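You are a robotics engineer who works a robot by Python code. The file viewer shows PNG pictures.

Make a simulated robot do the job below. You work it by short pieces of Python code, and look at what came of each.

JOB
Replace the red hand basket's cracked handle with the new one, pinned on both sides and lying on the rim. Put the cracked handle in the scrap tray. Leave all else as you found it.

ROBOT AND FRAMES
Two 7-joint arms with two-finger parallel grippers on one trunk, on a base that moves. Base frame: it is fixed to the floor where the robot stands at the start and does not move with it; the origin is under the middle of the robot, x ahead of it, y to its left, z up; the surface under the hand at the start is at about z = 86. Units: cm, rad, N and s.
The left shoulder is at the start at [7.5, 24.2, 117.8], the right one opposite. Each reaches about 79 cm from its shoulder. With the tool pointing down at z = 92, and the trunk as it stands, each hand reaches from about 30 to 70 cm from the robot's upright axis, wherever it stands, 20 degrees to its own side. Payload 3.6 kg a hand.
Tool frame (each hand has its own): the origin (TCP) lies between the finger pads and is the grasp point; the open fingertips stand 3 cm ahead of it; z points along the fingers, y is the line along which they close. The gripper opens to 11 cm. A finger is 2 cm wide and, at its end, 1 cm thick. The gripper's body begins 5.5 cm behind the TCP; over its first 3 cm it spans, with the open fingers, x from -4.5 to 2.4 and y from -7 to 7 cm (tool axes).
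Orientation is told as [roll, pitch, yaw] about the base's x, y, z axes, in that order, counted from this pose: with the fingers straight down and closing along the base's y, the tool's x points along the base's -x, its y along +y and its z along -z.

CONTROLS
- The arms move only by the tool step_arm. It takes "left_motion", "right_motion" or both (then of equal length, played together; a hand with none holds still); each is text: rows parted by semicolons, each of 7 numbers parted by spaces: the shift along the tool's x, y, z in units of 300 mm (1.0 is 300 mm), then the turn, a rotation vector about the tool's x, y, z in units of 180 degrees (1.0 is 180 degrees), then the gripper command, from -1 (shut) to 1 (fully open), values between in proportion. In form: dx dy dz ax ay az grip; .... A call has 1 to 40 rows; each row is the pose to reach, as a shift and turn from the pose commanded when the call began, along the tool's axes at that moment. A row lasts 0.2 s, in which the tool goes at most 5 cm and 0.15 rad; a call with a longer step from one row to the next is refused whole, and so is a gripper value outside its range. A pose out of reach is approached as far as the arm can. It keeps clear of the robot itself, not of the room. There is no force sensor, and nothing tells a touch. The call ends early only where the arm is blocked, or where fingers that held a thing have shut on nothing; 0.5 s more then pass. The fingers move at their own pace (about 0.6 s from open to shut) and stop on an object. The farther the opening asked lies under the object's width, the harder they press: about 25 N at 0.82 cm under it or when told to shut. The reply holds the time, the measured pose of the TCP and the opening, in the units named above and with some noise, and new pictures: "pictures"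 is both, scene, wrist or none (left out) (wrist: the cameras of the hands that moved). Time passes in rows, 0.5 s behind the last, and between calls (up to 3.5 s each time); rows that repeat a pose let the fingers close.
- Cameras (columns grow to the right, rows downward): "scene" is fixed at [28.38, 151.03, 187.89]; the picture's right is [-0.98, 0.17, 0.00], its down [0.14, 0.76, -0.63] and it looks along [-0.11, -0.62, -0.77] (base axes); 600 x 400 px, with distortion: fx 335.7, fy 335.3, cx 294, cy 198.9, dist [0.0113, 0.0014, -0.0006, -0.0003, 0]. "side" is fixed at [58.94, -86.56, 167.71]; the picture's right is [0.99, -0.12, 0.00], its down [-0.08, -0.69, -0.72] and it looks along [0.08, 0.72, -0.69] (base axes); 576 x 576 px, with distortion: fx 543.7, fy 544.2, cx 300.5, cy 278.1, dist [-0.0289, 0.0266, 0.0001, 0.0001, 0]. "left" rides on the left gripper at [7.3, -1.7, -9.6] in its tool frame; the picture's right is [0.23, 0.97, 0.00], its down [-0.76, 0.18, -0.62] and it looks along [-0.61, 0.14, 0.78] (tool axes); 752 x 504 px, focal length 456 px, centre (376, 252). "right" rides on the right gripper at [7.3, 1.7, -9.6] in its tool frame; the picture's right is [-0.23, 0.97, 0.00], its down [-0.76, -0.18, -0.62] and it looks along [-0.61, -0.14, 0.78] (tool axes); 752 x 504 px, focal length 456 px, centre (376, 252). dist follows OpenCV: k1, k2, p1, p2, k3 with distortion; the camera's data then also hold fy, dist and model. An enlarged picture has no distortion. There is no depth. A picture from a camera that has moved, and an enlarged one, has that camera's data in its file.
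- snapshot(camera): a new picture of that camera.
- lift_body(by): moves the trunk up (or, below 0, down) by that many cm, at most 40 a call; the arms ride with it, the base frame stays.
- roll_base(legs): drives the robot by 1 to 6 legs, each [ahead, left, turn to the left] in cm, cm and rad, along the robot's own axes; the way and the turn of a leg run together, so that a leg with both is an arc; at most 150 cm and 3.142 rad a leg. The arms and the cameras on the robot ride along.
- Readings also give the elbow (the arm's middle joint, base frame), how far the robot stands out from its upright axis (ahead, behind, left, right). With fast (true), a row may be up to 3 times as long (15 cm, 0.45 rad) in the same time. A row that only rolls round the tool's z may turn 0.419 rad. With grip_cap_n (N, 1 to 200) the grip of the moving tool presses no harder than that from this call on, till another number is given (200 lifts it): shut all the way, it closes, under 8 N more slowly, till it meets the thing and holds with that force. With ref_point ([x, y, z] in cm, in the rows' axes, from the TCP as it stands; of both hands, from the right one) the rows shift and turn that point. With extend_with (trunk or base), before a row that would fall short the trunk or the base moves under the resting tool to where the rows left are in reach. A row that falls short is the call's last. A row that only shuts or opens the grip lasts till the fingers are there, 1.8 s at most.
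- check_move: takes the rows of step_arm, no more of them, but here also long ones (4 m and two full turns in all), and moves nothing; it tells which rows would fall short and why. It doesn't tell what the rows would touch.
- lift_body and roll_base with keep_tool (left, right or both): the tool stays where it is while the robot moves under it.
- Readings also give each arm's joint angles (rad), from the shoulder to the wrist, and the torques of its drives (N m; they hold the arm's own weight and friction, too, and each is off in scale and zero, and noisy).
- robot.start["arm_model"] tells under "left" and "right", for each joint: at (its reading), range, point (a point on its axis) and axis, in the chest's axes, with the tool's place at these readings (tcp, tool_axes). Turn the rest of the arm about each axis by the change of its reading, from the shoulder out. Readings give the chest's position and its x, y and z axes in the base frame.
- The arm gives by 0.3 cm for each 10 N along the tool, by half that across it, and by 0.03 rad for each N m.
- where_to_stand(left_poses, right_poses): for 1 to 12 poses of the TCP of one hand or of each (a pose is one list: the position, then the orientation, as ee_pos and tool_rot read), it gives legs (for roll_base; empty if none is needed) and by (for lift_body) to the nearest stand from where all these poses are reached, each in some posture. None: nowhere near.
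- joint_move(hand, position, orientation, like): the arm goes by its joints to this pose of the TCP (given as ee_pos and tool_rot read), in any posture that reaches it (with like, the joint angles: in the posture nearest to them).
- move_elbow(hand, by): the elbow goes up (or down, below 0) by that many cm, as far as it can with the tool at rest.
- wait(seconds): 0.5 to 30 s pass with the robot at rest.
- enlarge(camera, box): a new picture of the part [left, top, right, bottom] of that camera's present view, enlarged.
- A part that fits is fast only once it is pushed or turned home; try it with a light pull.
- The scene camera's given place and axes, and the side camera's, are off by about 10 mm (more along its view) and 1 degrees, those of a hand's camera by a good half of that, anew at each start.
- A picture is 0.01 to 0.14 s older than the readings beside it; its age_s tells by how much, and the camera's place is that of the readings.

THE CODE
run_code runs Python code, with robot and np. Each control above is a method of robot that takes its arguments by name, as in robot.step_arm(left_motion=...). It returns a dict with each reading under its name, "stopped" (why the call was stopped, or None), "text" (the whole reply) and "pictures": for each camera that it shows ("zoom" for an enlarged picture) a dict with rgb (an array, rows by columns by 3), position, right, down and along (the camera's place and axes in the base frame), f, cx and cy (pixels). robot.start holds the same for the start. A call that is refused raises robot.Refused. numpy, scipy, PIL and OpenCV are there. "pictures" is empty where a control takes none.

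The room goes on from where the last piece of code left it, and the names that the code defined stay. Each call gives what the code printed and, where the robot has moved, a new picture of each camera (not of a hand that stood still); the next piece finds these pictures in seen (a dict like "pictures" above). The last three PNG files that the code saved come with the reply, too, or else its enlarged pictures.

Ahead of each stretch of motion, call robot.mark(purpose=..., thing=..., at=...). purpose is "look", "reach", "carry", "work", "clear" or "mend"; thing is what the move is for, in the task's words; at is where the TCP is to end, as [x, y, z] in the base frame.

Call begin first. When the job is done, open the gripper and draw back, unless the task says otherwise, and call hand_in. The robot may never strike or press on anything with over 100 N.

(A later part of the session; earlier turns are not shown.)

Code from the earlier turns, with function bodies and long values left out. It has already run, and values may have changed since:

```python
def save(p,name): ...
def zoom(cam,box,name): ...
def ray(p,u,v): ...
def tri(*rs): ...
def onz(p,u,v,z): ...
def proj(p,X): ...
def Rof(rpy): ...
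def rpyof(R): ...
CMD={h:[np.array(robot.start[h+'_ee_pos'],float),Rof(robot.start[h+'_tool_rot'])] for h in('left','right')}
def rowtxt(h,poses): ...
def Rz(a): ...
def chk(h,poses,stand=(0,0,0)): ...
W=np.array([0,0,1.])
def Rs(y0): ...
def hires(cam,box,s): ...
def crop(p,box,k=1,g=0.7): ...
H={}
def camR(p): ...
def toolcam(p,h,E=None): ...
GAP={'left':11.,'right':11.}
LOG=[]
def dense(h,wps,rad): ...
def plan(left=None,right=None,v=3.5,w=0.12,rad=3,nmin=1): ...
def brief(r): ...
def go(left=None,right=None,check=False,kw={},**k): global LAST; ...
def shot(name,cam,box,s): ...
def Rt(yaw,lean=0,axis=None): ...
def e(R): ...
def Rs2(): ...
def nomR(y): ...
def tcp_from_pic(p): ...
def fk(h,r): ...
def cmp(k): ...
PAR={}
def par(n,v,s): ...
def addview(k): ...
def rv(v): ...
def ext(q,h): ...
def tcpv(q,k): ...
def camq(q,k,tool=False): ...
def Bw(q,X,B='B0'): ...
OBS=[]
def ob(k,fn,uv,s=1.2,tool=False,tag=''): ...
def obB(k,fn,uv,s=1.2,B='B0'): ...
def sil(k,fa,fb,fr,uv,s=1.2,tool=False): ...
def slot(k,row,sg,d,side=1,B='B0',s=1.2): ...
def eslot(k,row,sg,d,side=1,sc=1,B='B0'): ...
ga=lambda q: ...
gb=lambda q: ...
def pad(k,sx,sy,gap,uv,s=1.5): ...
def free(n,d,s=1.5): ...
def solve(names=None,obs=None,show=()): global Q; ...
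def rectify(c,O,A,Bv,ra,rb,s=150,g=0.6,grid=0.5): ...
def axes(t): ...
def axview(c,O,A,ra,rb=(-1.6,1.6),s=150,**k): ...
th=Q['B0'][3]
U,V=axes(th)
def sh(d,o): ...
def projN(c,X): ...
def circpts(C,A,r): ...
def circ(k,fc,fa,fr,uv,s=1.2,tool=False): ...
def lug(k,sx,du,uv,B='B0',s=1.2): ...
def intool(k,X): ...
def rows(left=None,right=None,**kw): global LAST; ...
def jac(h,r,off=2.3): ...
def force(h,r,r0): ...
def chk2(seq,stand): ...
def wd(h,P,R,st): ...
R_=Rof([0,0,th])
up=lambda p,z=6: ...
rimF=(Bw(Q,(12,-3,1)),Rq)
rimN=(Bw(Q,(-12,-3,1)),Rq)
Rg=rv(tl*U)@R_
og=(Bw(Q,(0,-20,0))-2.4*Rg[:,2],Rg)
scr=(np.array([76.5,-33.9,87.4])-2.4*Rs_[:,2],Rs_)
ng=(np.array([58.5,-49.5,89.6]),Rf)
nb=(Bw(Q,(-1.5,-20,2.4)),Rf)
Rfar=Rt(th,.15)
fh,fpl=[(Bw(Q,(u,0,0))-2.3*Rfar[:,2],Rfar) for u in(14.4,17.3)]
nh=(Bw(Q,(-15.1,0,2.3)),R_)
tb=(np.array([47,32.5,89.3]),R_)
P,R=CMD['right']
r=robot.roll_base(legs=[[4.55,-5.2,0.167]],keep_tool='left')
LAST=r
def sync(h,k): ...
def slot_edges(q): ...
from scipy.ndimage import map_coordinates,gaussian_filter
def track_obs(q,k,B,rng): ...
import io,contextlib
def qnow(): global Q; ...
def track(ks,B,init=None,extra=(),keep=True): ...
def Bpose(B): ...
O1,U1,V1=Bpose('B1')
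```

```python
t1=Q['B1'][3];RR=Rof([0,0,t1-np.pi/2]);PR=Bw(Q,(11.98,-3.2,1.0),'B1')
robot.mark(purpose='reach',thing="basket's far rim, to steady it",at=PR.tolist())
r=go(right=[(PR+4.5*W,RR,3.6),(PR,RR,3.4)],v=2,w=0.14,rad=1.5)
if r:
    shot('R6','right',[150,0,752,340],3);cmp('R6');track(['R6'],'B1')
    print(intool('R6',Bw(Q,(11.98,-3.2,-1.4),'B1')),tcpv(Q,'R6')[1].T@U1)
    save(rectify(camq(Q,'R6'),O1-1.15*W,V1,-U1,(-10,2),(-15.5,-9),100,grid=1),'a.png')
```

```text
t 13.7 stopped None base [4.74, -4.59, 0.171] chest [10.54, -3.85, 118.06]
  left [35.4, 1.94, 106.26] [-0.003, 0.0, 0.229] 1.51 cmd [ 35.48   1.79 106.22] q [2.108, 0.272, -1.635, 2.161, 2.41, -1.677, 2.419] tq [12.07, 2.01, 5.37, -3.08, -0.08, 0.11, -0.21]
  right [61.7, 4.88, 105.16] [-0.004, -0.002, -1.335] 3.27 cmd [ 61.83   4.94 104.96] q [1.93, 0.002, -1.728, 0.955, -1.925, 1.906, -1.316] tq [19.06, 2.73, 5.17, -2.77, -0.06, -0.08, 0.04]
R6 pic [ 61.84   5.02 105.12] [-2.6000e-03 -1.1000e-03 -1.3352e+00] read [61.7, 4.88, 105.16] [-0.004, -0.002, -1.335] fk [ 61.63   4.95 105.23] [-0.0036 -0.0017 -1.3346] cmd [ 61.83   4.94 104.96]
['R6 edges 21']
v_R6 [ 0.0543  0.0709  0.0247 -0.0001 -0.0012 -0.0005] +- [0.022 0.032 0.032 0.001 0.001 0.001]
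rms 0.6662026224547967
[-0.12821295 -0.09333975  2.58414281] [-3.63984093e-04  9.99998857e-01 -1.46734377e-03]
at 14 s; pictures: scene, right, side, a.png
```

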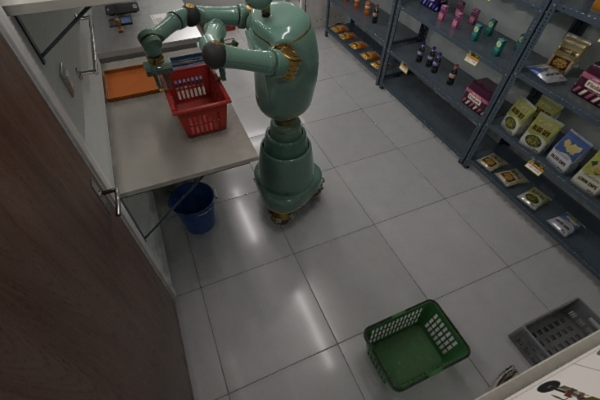

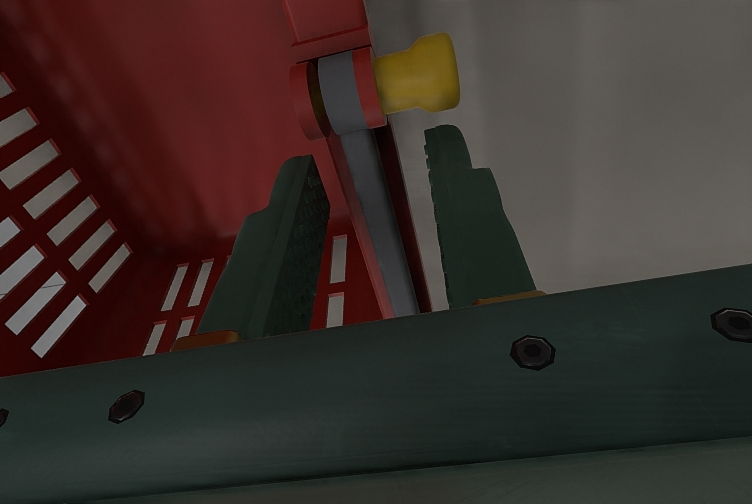

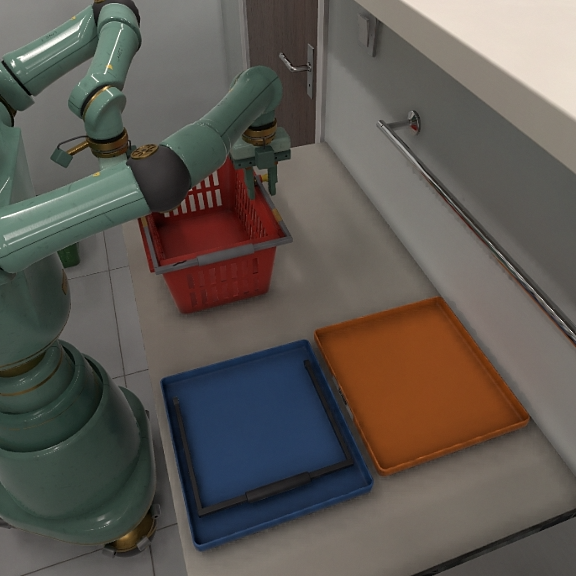

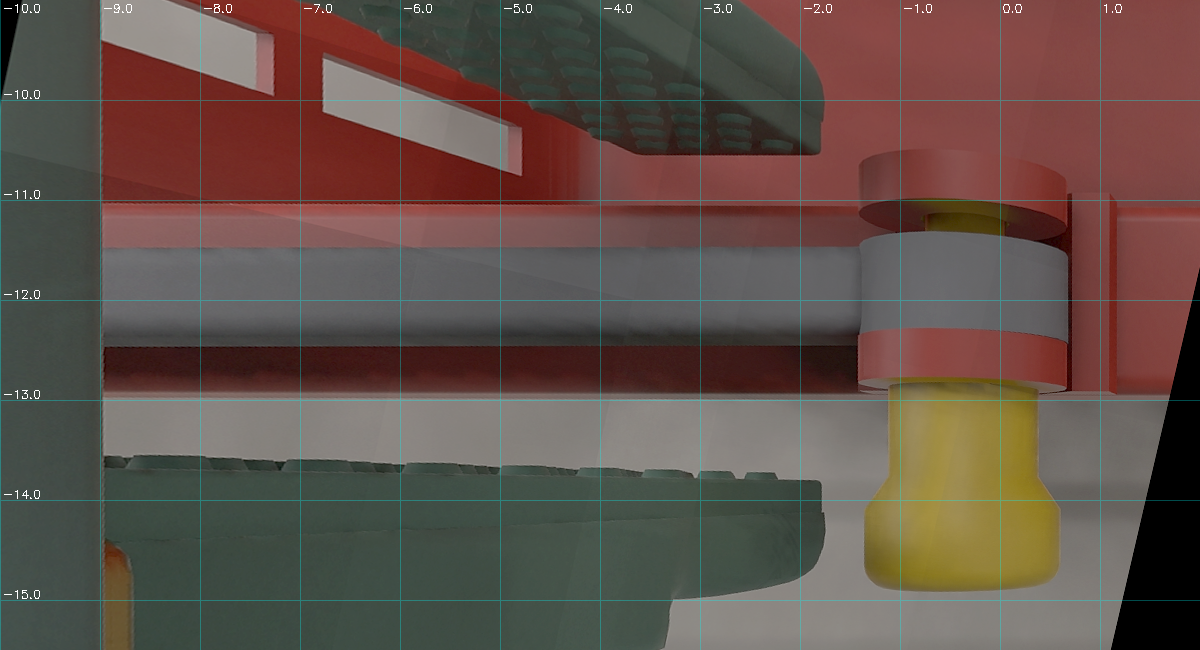

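```python
U,V=U1,V1;REF=LAST
PR=CMD['right'][0]-0.35*W-0.08*U
r=rows(right=[(PR,RR,2.7),(PR,RR,0)]);print([force(h,r,REF) for h in CMD])
PL,RL=CMD['left'];HOME_N=[PL.copy(),RL.copy()]
robot.mark(purpose='work',thing="near pin",at=(PL-2.8*U).tolist())
r=go(left=[(PL-0.9*U,RL,0)],v=0.3);print([force(h,r,REF) for h in CMD])
shot('L7','left',[240,130,480,330],3);save(crop(H['L7'],[0,0,720,600],1,0.6),'a.png')
```

```text
t 14.4 stopped None base [4.75, -4.59, 0.171] chest [10.51, -3.75, 117.98]
  left [35.4, 1.93, 106.27] [-0.005, 0.0, 0.229] 1.51 cmd [ 35.48   1.79 106.22] q [2.108, 0.272, -1.635, 2.161, 2.409, -1.677, 2.417] tq [12.25, 1.64, 5.16, -2.68, 0.14, 0.07, -0.16]
  right [61.68, 5.02, 104.87] [-0.006, 0.0, -1.337] 1.87 cmd [ 61.75   4.92 104.61] q [1.925, 0.005, -1.726, 0.962, -1.927, 1.901, -1.307] tq [17.61, 1.92, 3.77, -2.84, -0.06, 0.07, -0.02]
[array([-1.13,  0.7 ,  0.03,  0.11, -0.1 ,  0.04]), array([ 0.21, -0.09, -3.42, -0.2 ,  0.17,  0.04])]
t 15.5 stopped None base [4.75, -4.6, 0.171] chest [10.51, -3.78, 117.97]
  left [34.75, 1.7, 106.26] [-0.006, -0.012, 0.23] 1.51 cmd [ 34.6    1.59 106.22] q [2.121, 0.265, -1.634, 2.183, 2.398, -1.665, 2.442] tq [10.59, -0.86, 5.67, 0.03, 2.47, 1.33, -0.15]
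  right [61.5, 4.91, 104.95] [-0.005, -0.001, -1.334] 1.91 cmd [ 61.75   4.92 104.61] q [1.925, 0.009, -1.724, 0.972, -1.925, 1.901, -1.302] tq [17.83, 4.04, 3.42, -3.44, -1.0, -0.91, 0.09]
[array([-11.46,   1.54,   0.89,   0.36,   0.02,   0.05]), array([ 4.16, -1.09, -4.68, -0.03, -0.15, -0.03])]
at 16 s; pictures: scene, right, left, side, a.png
```

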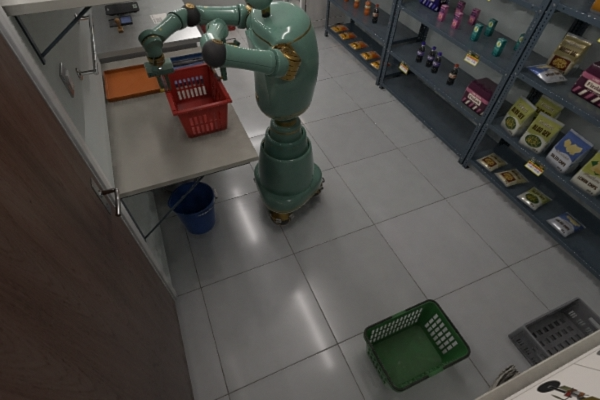

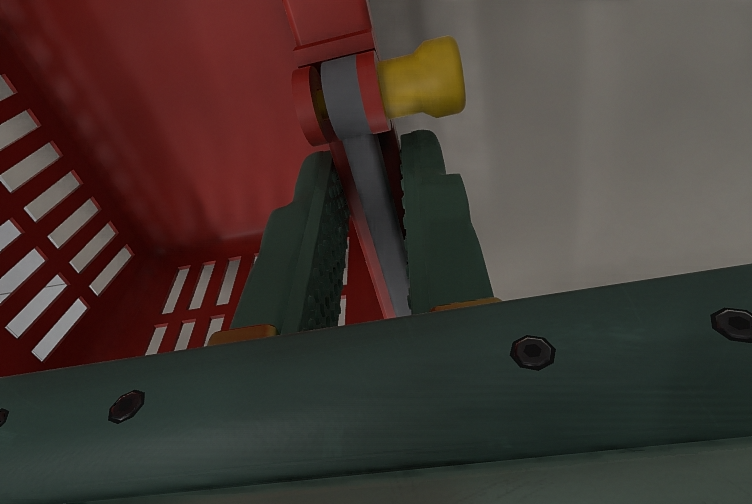

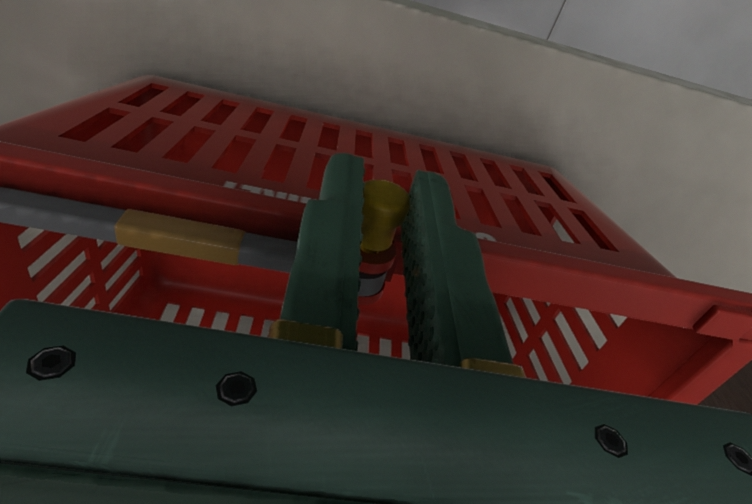

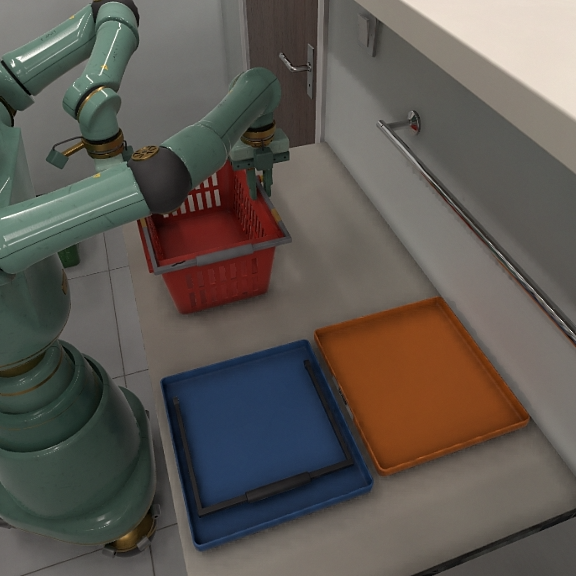

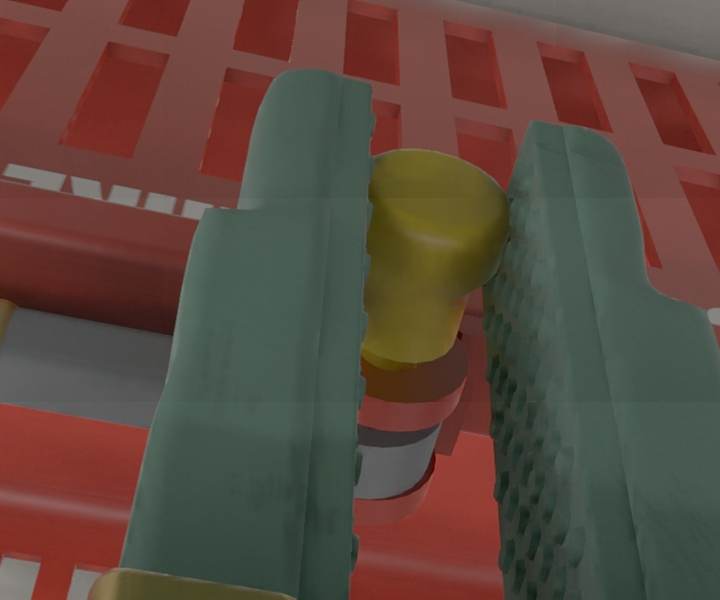

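```python
ims=[]
for d,n in((1.6,'L8'),(2.85,'L9')):
    r=go(left=[(PL-d*U,RL,0)],v=0.45)
    if not r or r['stopped']: break
    print([force(h,r,REF) for h in CMD]);shot(n,'left',[240,130,480,330],3);ims.append(crop(H[n],[100,0,650,600],1,0.6)['rgb'])
save(np.hstack(ims),'a.png')
```

```text
t 16.3 stopped None base [4.74, -4.59, 0.171] chest [10.53, -3.78, 118.11]
  left [33.83, 1.41, 106.24] [-0.007, -0.001, 0.232] 1.51 cmd [ 33.92   1.42 106.22] q [2.129, 0.253, -1.63, 2.203, 2.409, -1.648, 2.464] tq [11.08, 1.69, 5.19, -3.34, 0.18, 0.2, -0.24]
  right [61.55, 4.9, 104.95] [-0.005, 0.001, -1.336] 1.91 cmd [ 61.75   4.92 104.61] q [1.925, 0.007, -1.726, 0.965, -1.925, 1.901, -1.307] tq [17.85, 2.73, 4.28, -3.08, -0.42, -0.3, -0.1]
[array([ 0.3 , -0.83, -0.81,  0.19,  0.3 , -0.03]), array([ 1.72, -0.44, -2.68, -0.1 ,  0.09,  0.12])]
t 17.4 stopped None base [4.75, -4.59, 0.171] chest [10.55, -3.78, 118.11]
  left [32.53, 1.32, 106.16] [-0.005, -0.001, 0.232] 1.51 cmd [ 32.71   1.13 106.22] q [2.142, 0.243, -1.627, 2.232, 2.409, -1.627, 2.492] tq [10.85, 2.15, 4.98, -2.86, -0.08, 0.18, -0.15]
  right [61.54, 4.96, 104.91] [-0.005, 0.001, -1.336] 1.91 cmd [ 61.75   4.92 104.61] q [1.925, 0.007, -1.726, 0.965, -1.925, 1.899, -1.306] tq [17.36, 3.38, 4.34, -2.79, -0.48, -0.41, 0.05]
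[array([ 0.04,  0.12, -2.47, -0.12,  0.05,  0.05]), array([ 1.45, -0.55, -3.64,  0.03, -0.11, -0.  ])]
at 17 s; pictures: scene, left, side, a.png
```

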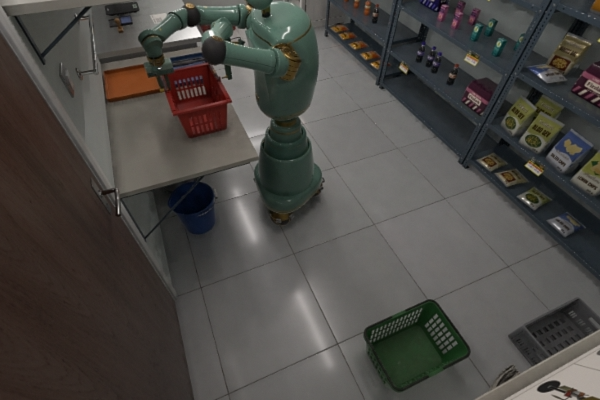

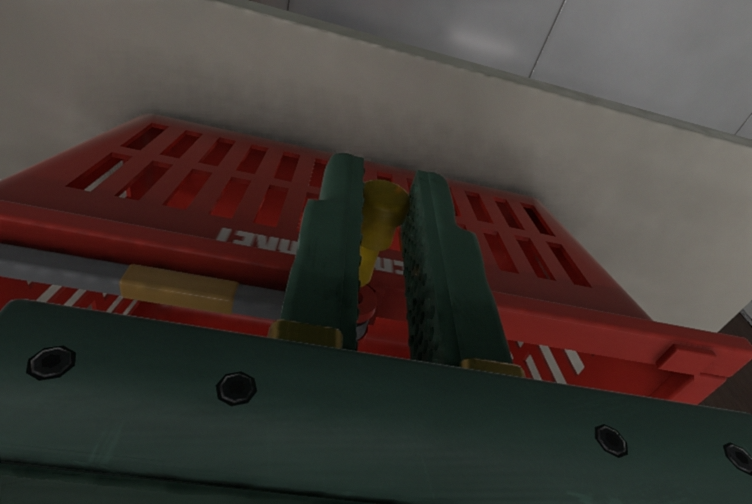

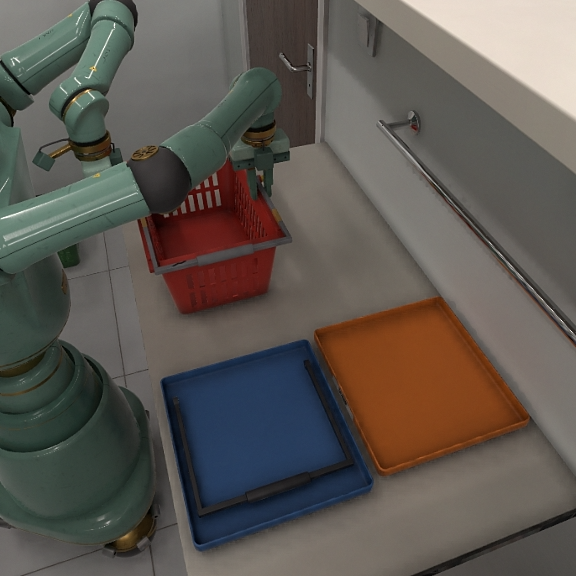

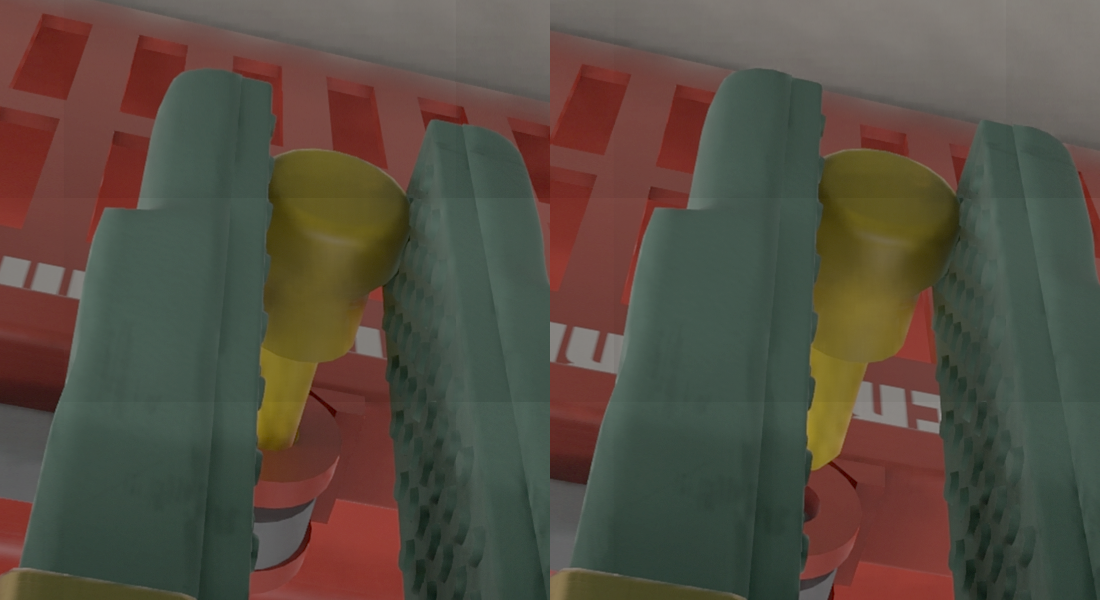

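```python
def edgept(k,uv,n,rng=10):
    im=gaussian_filter(H[k]['rgb'].astype(float),(1,1,0));n=np.array(n,float);n/=np.linalg.norm(n);s=np.arange(-rng,rng,.25);xy=np.array(uv)+s[:,None]*n
    p=np.array([map_coordinates(im[...,c],[xy[:,1],xy[:,0]],order=1) for c in range(3)]);g=gaussian_filter(np.linalg.norm(np.gradient(p,axis=1),axis=0),2);return xy[np.argmax(g)]+.5
pts=[('L0',edgept('L0',uv,(1,0),20)) for uv in[(1680,130),(1600,460),(1540,710),(1480,950)]]+[('S0',edgept('S0',uv,(0,1),6)) for uv in[(80,293),(900,137),(1050,111),(1150,94)]]
O0,U0,V0=Bpose('B0')
for z in(85.8,86,86.2,86.4): print(z,[round(float((onz(camq(Q,k),*uv,z)-O0)@V0),2) for k,uv in pts])
print([round(float((onz(camq(Q,k),*uv,86)-O0)@U0),2) for k,uv in pts])
shot('L9f','left',[0,0,752,420],3);shot('C9','scene',[150,55,240,140],6);shot('R9','right',[0,0,500,380],3)
track(['L9f','R9','C9'],'B2',Q['B1']+np.r_[-0.2*U,0])
O2,U,V=Bpose('B2');print(intool('L9f',Bw(Q,(-12.92,0,0),'B2')))
save(np.vstack([axview(camq(Q,'L9f'),O2,U,(-18.5,-11),s=130),axview(camq(Q,'L9f',True),np.array([0,0,2.28]),np.array([-1.,0,0]),(-1.5,6),s=130)]),'a.png')
```

```text
85.8 [38.32, 38.34, 38.36, 38.31, 38.66, 38.62, 38.63, 38.62]
86 [38.24, 38.27, 38.28, 38.24, 38.35, 38.31, 38.31, 38.31]
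86.2 [38.17, 38.19, 38.21, 38.15, 38.03, 37.99, 37.98, 37.99]
86.4 [38.09, 38.11, 38.13, 38.08, 37.72, 37.67, 37.67, 37.67]
[0.86, 10.83, 20.88, 33.64, -15.31, 22.17, 29.54, 34.55]
['L9f edges 23', 'R9 edges 71', 'C9 edges 49']
B2 [ 49.2734   5.2481 103.9638   0.2383] +- [0.029 0.043 0.001 0.001]
v_L9f [-3.114e-01  1.859e-01 -2.634e-01 -2.000e-04 -2.160e-02 -9.000e-04] +- [0.037 0.052 0.027 0.001 0.001 0.001]
v_R9 [ 0.1218  0.2783 -0.0658  0.0028  0.      0.0012] +- [0.03  0.056 0.031 0.001 0.001 0.001]
rms 1.8236191389542487
[-4.3911943  -0.18452756  2.09533011]
at 17 s; pictures: a.png
```

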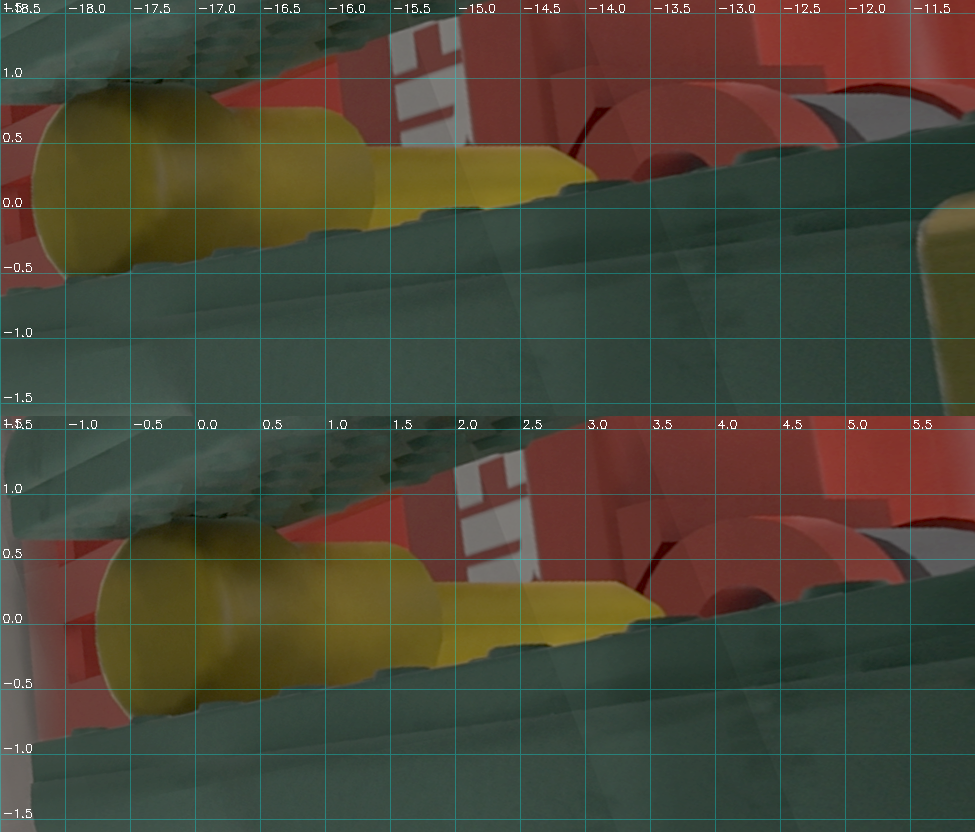

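```python
OBS[:]=[o_ for o_ in OBS if not o_[0].startswith(('L9f',))];PAR['v_L9f'][0][:]=0
_se=slot_edges
def make_edges(q,k,B):
    c=camq(q,k);cb=Rz(-q[B][3])@(c['position']-q[B][:3]);out=[]
    for e_ in _se(q):
        a=e_[2];ok=True
        for z,mu in((-1.2,10.75),(0.5,11.2)):
            x=a+(cb-a)*(z-a[2])/(cb[2]-a[2]);ok&=abs(x[0])<mu and abs(x[1])<16.2
        if ok: out.append(e_)
    return out
_to=track_obs
def track_obs(q,k,B,rng):
    global slot_edges
    slot_edges=lambda q_:make_edges(q_,k,B)
    return _to(q,k,B,rng)
def go(left=None,right=None,check=False,kw={},pre={},**k):
    global LAST
    g0=dict(GAP)
    for h,(n,g) in pre.items(): GAP[h]=g
    pl=plan(left,right,**k);GAP.update(g0)
    for h,(n,g) in pre.items(): pl[h]=[(CMD[h][0],CMD[h][1],g/5.5-1)]*n+pl[h]
    n=max(len(p) for p in pl.values())
    for h in pl: pl[h]=pl[h]+[pl[h][-1]]*(n-len(pl[h]))
    args={h+'_motion':rowtxt(h,p) for h,p in pl.items()}
    c=robot.check_move(**args)['text']
    if check or 'would fall short' in c: print('CHECK',n,c);return None
    r=robot.step_arm(**args,**kw)
    for h,p in pl.items(): CMD[h]=[p[-1][0].copy(),p[-1][1].copy()];GAP[h]=(p[-1][2]+1)*5.5
    LAST=r;LOG.append((r,{h:[CMD[h][0].copy(),CMD[h][1].copy()] for h in CMD}));brief(r)
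    if r['stopped']: print(r['text'])
    return r
t2=Q['B2'][3];RL=Rof([0,0,t2]);RR=Rof([0,0,t2-np.pi/2])
TB=np.array([46.3,33.0,89.3]);PR=Bw(Q,(-12,-3.2,0.8),'B2');P=CMD['left'][0]
robot.mark(purpose='carry',thing="near pin, to the table",at=TB.tolist())
r=go(left=[(P+5*V+3.5*W,RL,0),(TB+20*W-2*U,RL,0),(TB+0.9*W,RL,0)],right=[(CMD['right'][0]+5*W,RR,3.5),(PR+5*W,RR,3.5),(PR,RR,3.5)],pre={'right':(2,3.5)},v=3.2,rad=2.2)
if r:
    shot('R10','right',[150,0,752,340],3);shot('C10','scene',[150,55,240,160],6);shot('L10','left',[0,0,752,400],3);cmp('L10');cmp('R10')
    save(crop(H['C10'],[0,0,540,630],1.5),'a.png')
```

```text
t 22.4 stopped None base [4.74, -4.59, 0.171] chest [10.47, -3.82, 118.08]
  left [46.03, 32.98, 90.19] [0.0, 0.0, 0.239] 1.51 cmd [46.3 33.  90.2] q [1.569, 1.03, -1.651, 1.852, 1.936, -1.665, 1.412] tq [13.0, 1.35, 6.06, 0.45, 0.03, 0.1, -0.23]
  right [38.31, -0.71, 105.01] [0.001, -0.001, -1.335] 3.48 cmd [ 38.37  -0.69 104.76] q [1.88, 0.283, -1.503, 2.101, -2.016, 1.941, -0.445] tq [14.2, 1.28, 6.59, -2.13, -0.06, -0.05, 0.05]
L10 pic [46.09 32.96 90.17] [0.0004 0.0021 0.2392] read [46.03, 32.98, 90.19] [0.0, 0.0, 0.239] fk [46.05 33.04 90.13] [0.0006 0.0003 0.2402] cmd [46.3 33.  90.2]
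R10 pic [ 38.31  -0.62 104.94] [ 6.0000e-04 -3.4000e-03 -1.3359e+00] read [38.31, -0.71, 105.01] [0.001, -0.001, -1.335] fk [ 38.16  -0.68 104.9 ] [ 6.0000e-04 -1.6000e-03 -1.3343e+00] cmd [ 38.37  -0.69 104.76]
at 22 s; pictures: scene, right, left, side, a.png
```

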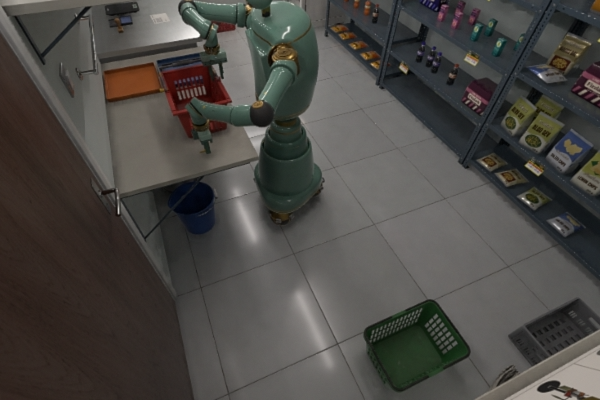

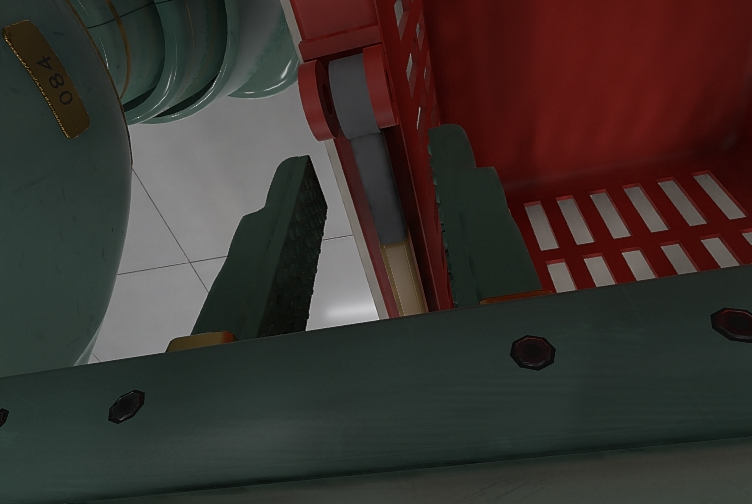

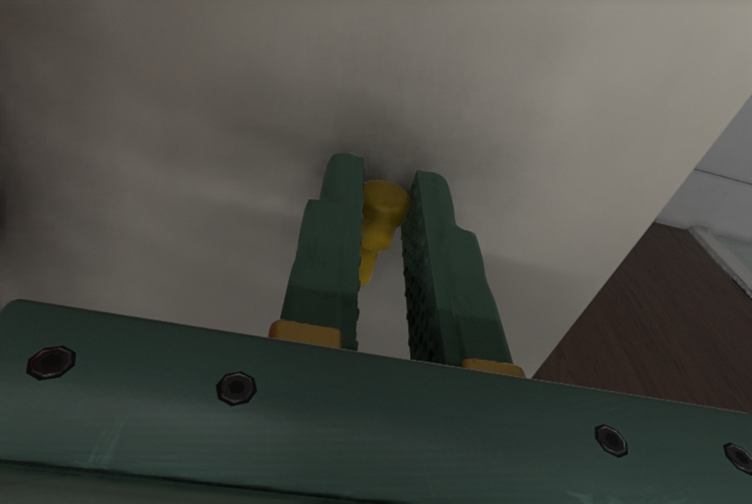

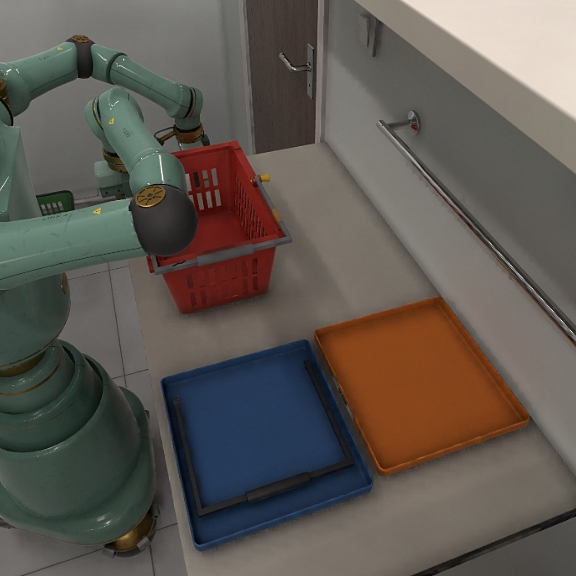

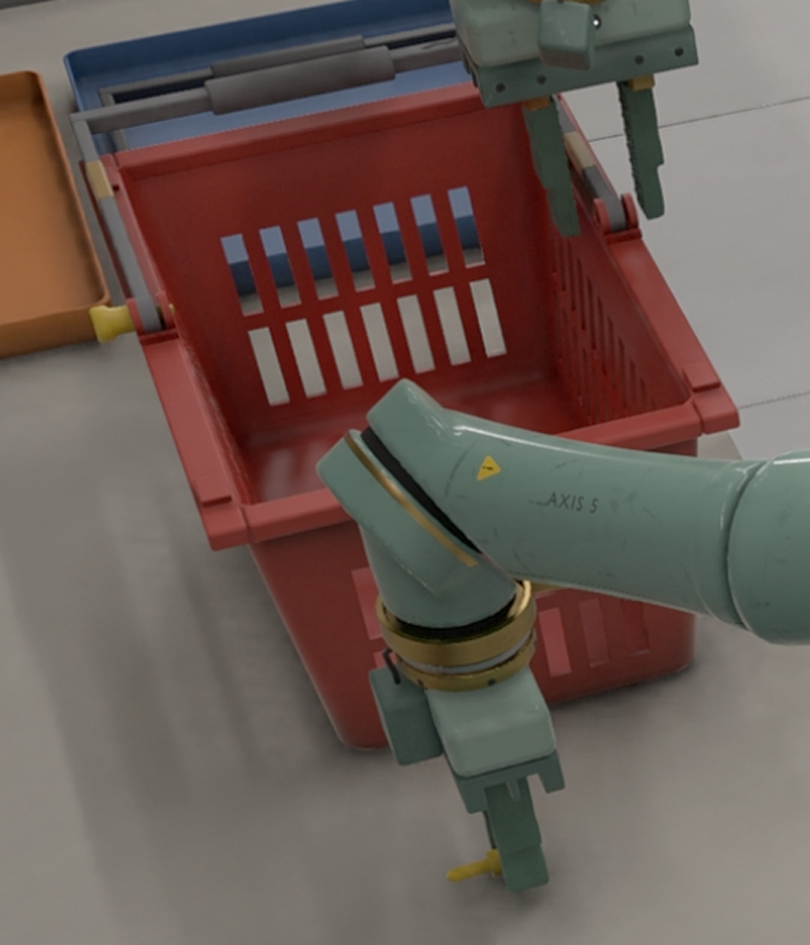

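```python
shot('S10','side',[170,135,300,260],6)
for k in('S0','C1','L0','L1','L2','R0','R1','R2'):
    o_=track_obs(qnow(),k,'B0',3)
    if o_: OBS.append(o_)
OBS[:]=[o_ for o_ in OBS if not o_[0].startswith('C1 [')]
track(['R10','C10','S10'],'B3',Q['B2'])
PAR['B1'][2]=PAR['B2'][2]=PAR['B3'][2]=np.array([2,2,2,.1])
for B in('B1','B2','B3'): OBS.append(('same z',lambda q,B=B:np.array([(q[B][2]-q['B0'][2])/.003])))
buf=io.StringIO()
with contextlib.redirect_stdout(buf): solve(show=['e_left','e_right','e_side','e_scene','B0','B3','zg','Lg','zr','neye','v_R10','v_R9','v_L5'])
print('\n'.join(l[:140] for l in buf.getvalue().split('\n')[:14]))
O0,U0,V0=Bpose('B0');O3,U,V=Bpose('B3')
p2=[('L10',edgept('L10',uv,(1,.7),20)) for uv in[(1700,1003),(1850,815),(2100,490)]]
for z in(85.8,86,86.2): print(z,[round(float((onz(camq(Q,k),*uv,z)-O0)@V0),2) for k,uv in pts[::2]+p2])
print(intool('R10',Bw(Q,(-12,-3.2,-1.4),'B3')),tcpv(Q,'R10')[1].T@U)
save(np.vstack([axview(camq(Q,'R10'),O3,U,(-15,-9)),axview(camq(Q,'S10'),O3,U,(10,16))]),'a.png')
```

```text
['R10 edges 41', 'C10 edges 47', 'S10 edges 38']
B3 [ 49.3307   5.1737 103.9636   0.2351] +- [0.01  0.017 0.001 0.001]
v_R10 [-0.0296  0.0358  0.0182  0.0003 -0.0001  0.0002] +- [0.025 0.034 0.031 0.001 0.001 0.001]
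rms 0.7614765081373204
e_left [ 0.0298 -0.3046 -0.1007  0.0013 -0.0006 -0.0101] +- [0.02  0.015 0.041 0.001 0.001 0.001]
e_right [-0.6799  0.1384 -0.094   0.0169  0.0043  0.0037] +- [0.019 0.015 0.04  0.001 0.001 0.001]
e_side [-0.1032  0.5843 -0.2499 -0.0104 -0.     -0.0009] +- [0.189 0.193 0.201 0.002 0.001 0.001]
e_scene [ 1.0965 -0.148  -0.0501 -0.0144  0.0097 -0.0051] +- [0.52  0.416 0.482 0.003 0.003 0.003]
B0 [ 50.2821   5.0069 103.9351   0.2212] +- [0.03  0.028 0.046 0.001]
zr [-1.1424] +- [0.095]
Lg [19.9935] +- [0.018]
zg [-0.0783] +- [0.077]
neye [ 66.7785 -27.2883  87.2377] +- [0.076 0.056 0.103]
v_L5 [-0.104   0.0762  0.0022  0.0004  0.0008  0.0005] +- [0.036 0.047 0.032 0.001 0.001 0.001]
v_R9 [ 1.301e-01  1.385e-01 -8.470e-02  1.400e-03 -5.000e-04  1.000e-04] +- [0.042 0.061 0.039 0.001 0.001 0.001]
B3 [ 49.3189   5.1069 103.9353   0.2356] +- [0.031 0.033 0.046 0.001]
v_R10 [-0.04   -0.0306 -0.006  -0.0002  0.0004  0.    ] +- [0.036 0.044 0.039 0.001 0.001 0.001]
rms 0.6854029114800128
85.8 [38.44, 38.46, 38.6, 38.53, 38.54, 38.55, 38.55]
86 [38.35, 38.38, 38.28, 38.21, 38.35, 38.37, 38.38]
86.2 [38.27, 38.31, 37.96, 37.9, 38.18, 38.2, 38.2]
[-0.17602006  0.08802676  2.40360125] [7.07867388e-04 9.99999742e-01 1.21017402e-04]
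at 22 s; pictures: a.png
```

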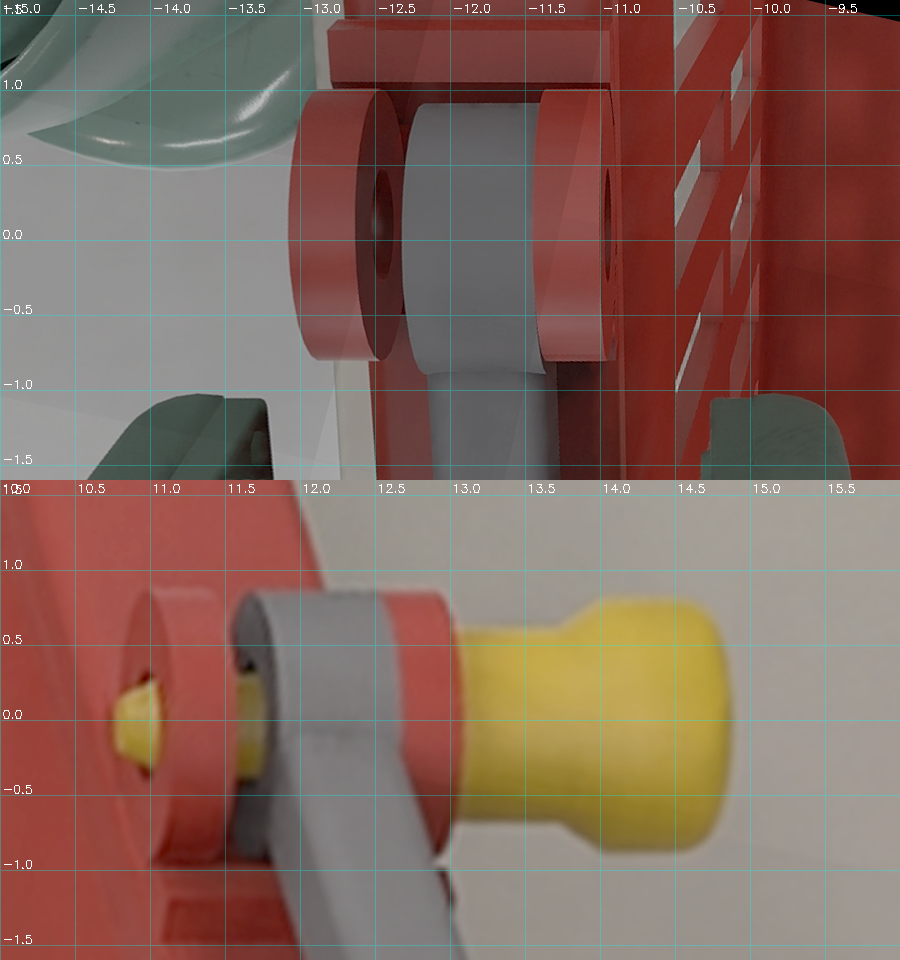

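```python
REF=LAST;PL=CMD['left'][0]-1.08*W;PR=CMD['right'][0]+0.1*U-0.15*W
r=rows(left=[(PL+.6*W,RL,0),(PL+.2*W,RL,0),(PL,RL,0)],right=[(PR,RR,3),(PR,RR,2.4),(PR,RR,0)]);print([force(h,r,REF) for h in CMD])
shot('L11','left',[240,130,480,330],3);shot('C11','scene',[185,135,225,165],6)
save(np.hstack([crop(H['L11'],[100,0,650,540],1,.6)['rgb'],crop(H['C11'],[0,0,240,180],3)['rgb']]),'a.png')
```

```text
t 23.3 stopped None base [4.74, -4.6, 0.171] chest [10.46, -3.83, 118.08]
  left [46.08, 33.1, 89.17] [0.0, 0.0, 0.239] 1.51 cmd [46.3  33.   89.12] q [1.545, 1.026, -1.651, 1.841, 1.909, -1.641, 1.398] tq [11.94, 2.1, 5.9, 0.27, 0.06, 0.08, -0.23]
  right [38.32, -0.75, 104.87] [-0.001, -0.001, -1.335] 1.86 cmd [ 38.47  -0.67 104.61] q [1.878, 0.283, -1.506, 2.096, -2.016, 1.937, -0.449] tq [13.56, 1.54, 6.29, -2.81, -0.16, -0.06, 0.07]
[array([-0.44,  1.11, -0.97, -0.21, -0.03,  0.01]), array([ 1.86,  0.26, -1.14, -0.04,  0.29, -0.03])]
at 23 s; pictures: scene, right, left, side, a.png
```

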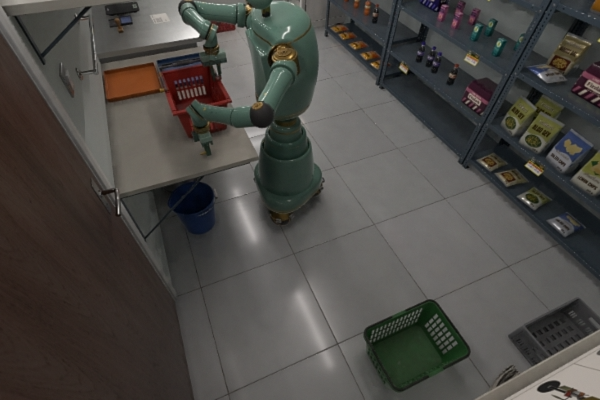

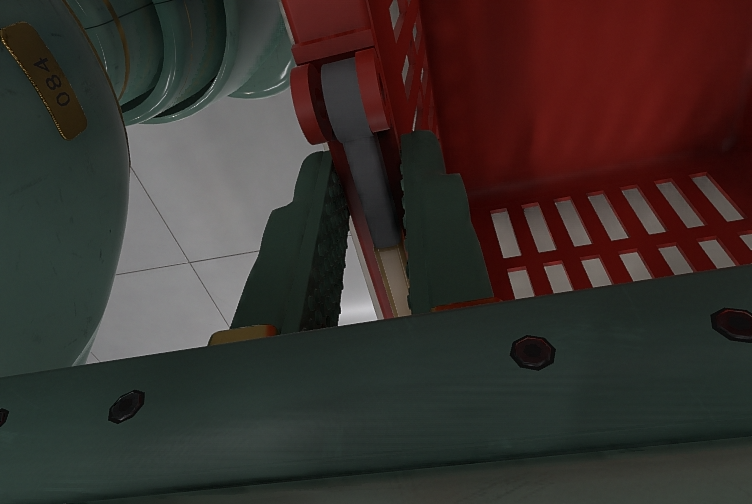

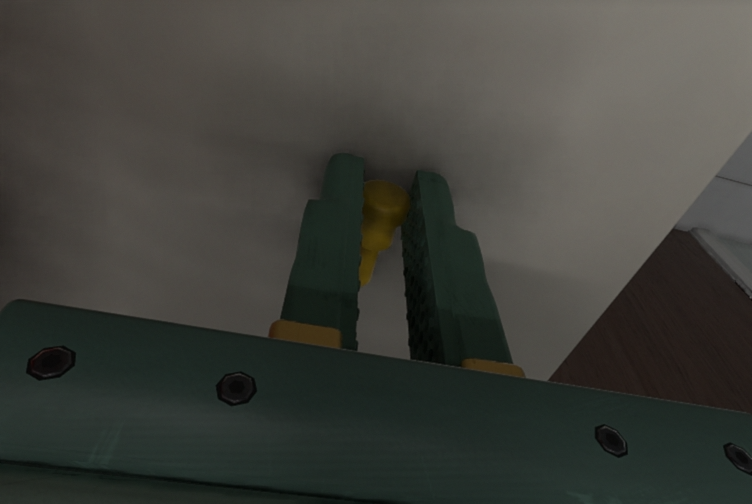

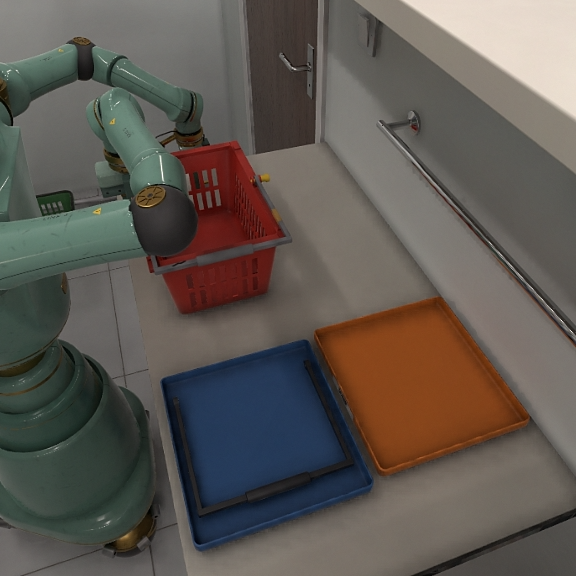

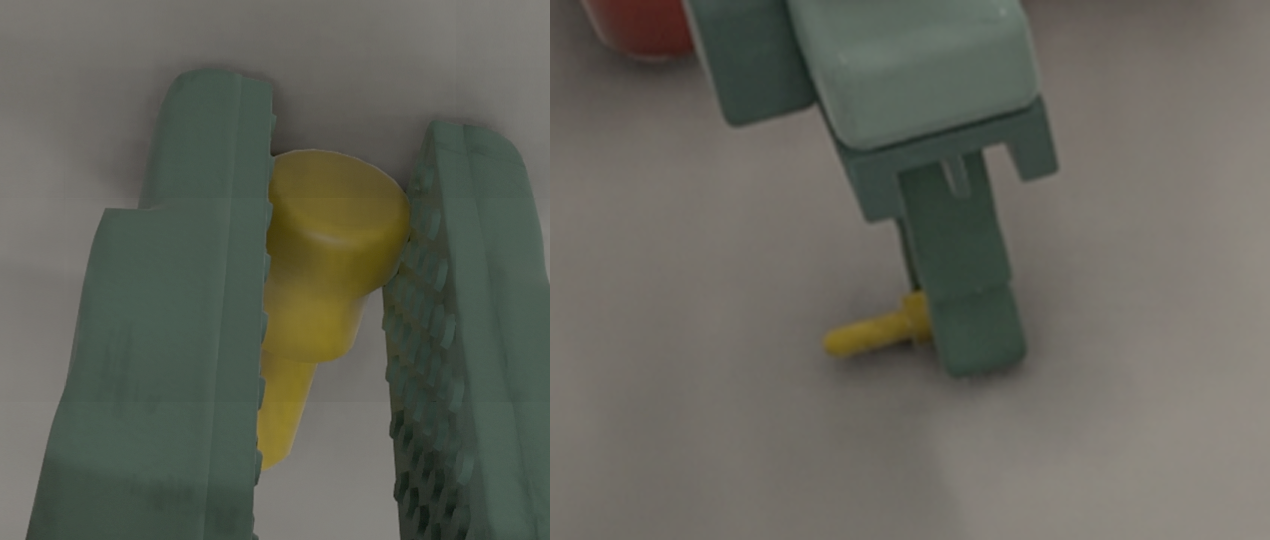

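```python
PL=CMD['left'][0]-0.12*W
robot.mark(purpose='clear',thing="near pin",at=PL.tolist())
r=rows(left=[(PL,RL,1.25),(PL,RL,1.75),(PL,RL,2.2),(PL,RL,3.0)]);print([force(h,r,REF) for h in CMD])
TBPOSE=[CMD['left'][0].copy(),CMD['left'][1].copy()]
shot('L12','left',[240,130,480,330],3);shot('C12','scene',[185,135,225,165],6);cmp('L12')
save(np.hstack([crop(H['L12'],[100,0,650,540],1,.6)['rgb'],crop(H['C12'],[0,0,240,180],3)['rgb']]),'a.png')
```

```text
t 24.5 stopped None base [4.74, -4.59, 0.171] chest [10.45, -3.83, 118.08]
  left [46.31, 32.96, 88.99] [0.0, 0.0, 0.241] 3.01 cmd [46.3 33.  89. ] q [1.541, 1.023, -1.651, 1.836, 1.908, -1.639, 1.396] tq [12.24, 1.33, 5.8, 0.17, -0.06, 0.06, -0.2]
  right [38.32, -0.75, 104.87] [-0.001, -0.001, -1.335] 1.88 cmd [ 38.47  -0.67 104.61] q [1.878, 0.283, -1.506, 2.094, -2.016, 1.937, -0.449] tq [13.8, 0.55, 6.42, -2.1, -0.13, -0.05, -0.01]
[array([ 0.61,  0.12, -1.59,  0.03,  0.04,  0.03]), array([-0.06,  1.05, -0.92, -0.2 , -0.05,  0.05])]
L12 pic [46.14 32.96 88.94] [-0.001   0.0024  0.2414] read [46.31, 32.96, 88.99] [0.0, 0.0, 0.241] fk [46.07 33.09 88.97] [-0.      0.0018  0.2405] cmd [46.3 33.  89. ]
at 25 s; pictures: scene, left, side, a.png
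```

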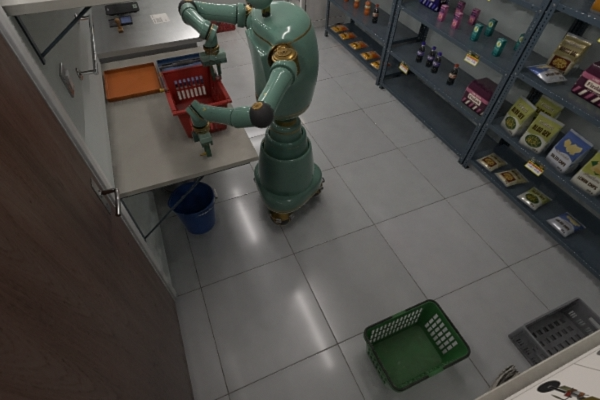

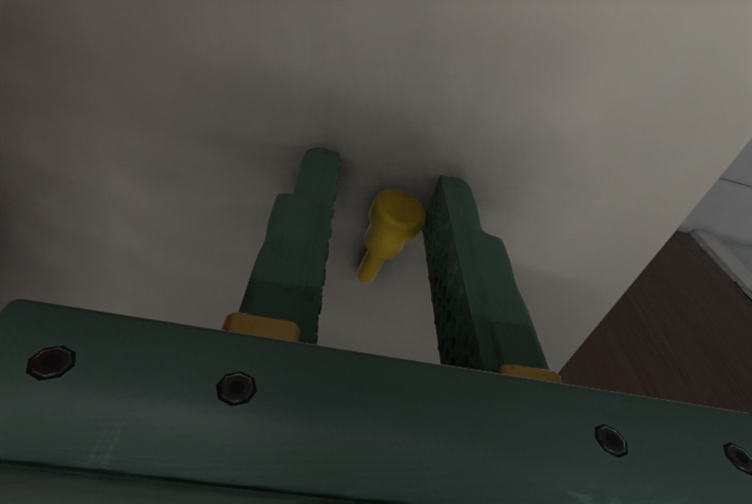

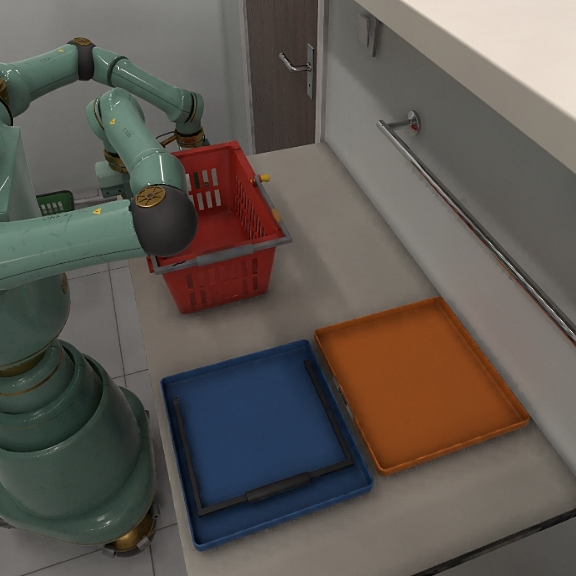

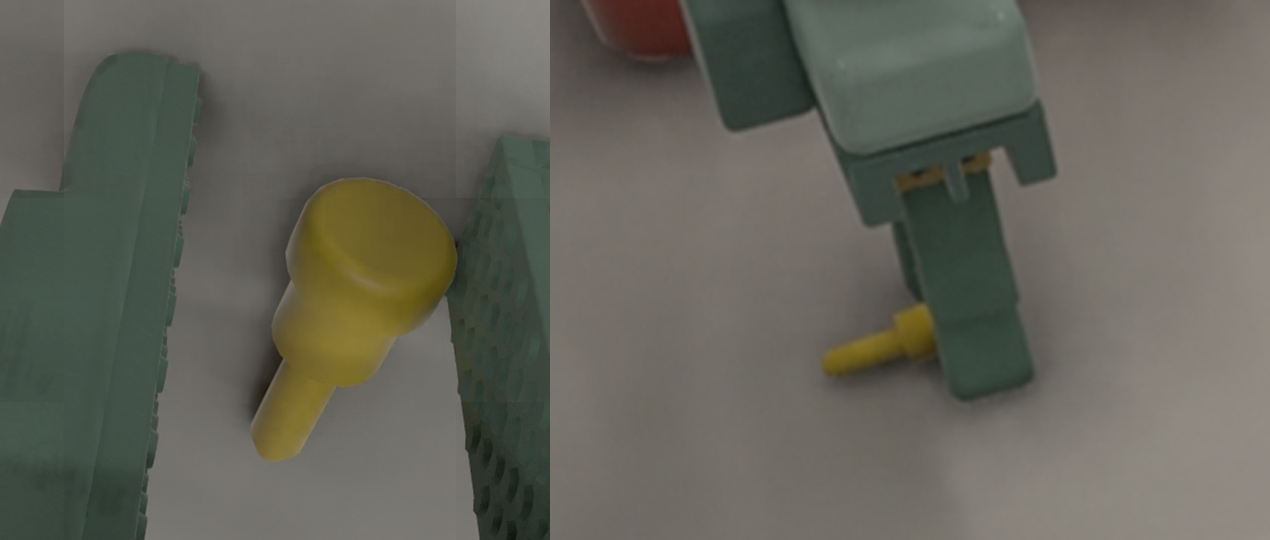

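```python
t3=Q['B3'][3];RL=Rt(t3,.15);PL=Bw(Q,(14.5,0,0),'B3')-2.2*RL[:,2];P=CMD['left'][0]
robot.mark(purpose='reach',thing="far pin",at=PL.tolist())
r=go(left=[(P+4*W,CMD['left'][1],3.0),(np.r_[P[:2],109.5]+4*U,CMD['left'][1],3.2),(PL+4.5*W,RL,3.4),(PL,RL,3.2)],v=3.6,rad=3)
if r:
    shot('L13','left',[0,0,752,400],3);shot('S13','side',[170,135,300,260],6);shot('R13','right',[260,0,752,340],3);cmp('L13')
    track(['R13','S13'],'B4',Q['B3']);addview('L13');qnow();O4,U,V=Bpose('B4')
    save(np.vstack([axview(camq(Q,'L13'),O4,U,(10,16)),axview(camq(Q,'S13'),O4,U,(10,16))]),'a.png');print(intool('L13',Bw(Q,(14.4,0,0),'B4')),tcpv(Q,'L13')[1].T@U)
```

```text
t 29.4 stopped None base [4.75, -4.6, 0.171] chest [10.54, -3.88, 117.94]
  left [62.95, 8.43, 106.1] [-0.001, -0.146, 0.238] 3.3 cmd [ 63.1    8.41 106.11] q [1.894, 0.138, -1.606, 1.126, 2.208, -1.897, 1.665] tq [17.75, 1.28, 5.64, -1.45, 0.0, 0.0, -0.13]
  right [38.35, -0.68, 104.88] [-0.001, -0.001, -1.333] 1.88 cmd [ 38.47  -0.67 104.61] q [1.883, 0.284, -1.503, 2.1, -2.014, 1.941, -0.449] tq [13.26, 0.85, 5.9, -2.27, 0.01, -0.04, 0.06]
L13 pic [ 63.09   8.43 106.14] [ 0.0011 -0.1457  0.2382] read [62.95, 8.43, 106.1] [-0.001, -0.146, 0.238] fk [ 62.94   8.44 106.25] [ 0.001  -0.1464  0.238 ] cmd [ 63.1    8.41 106.11]
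['R13 edges 48', 'S13 edges 41']
B4 [ 49.2069   5.087  103.9354   0.2355] +- [0.027 0.017 0.001 0.002]
v_R13 [ 0.0529  0.0342  0.0334  0.0006 -0.0009 -0.0003] +- [0.046 0.033 0.031 0.001 0.001 0.001]
rms 0.4965363212955081
[ 0.20212536 -0.01820276  2.20174722] [-0.98940495 -0.00278003  0.14515551]
at 29 s; pictures: scene, left, side, a.png
```

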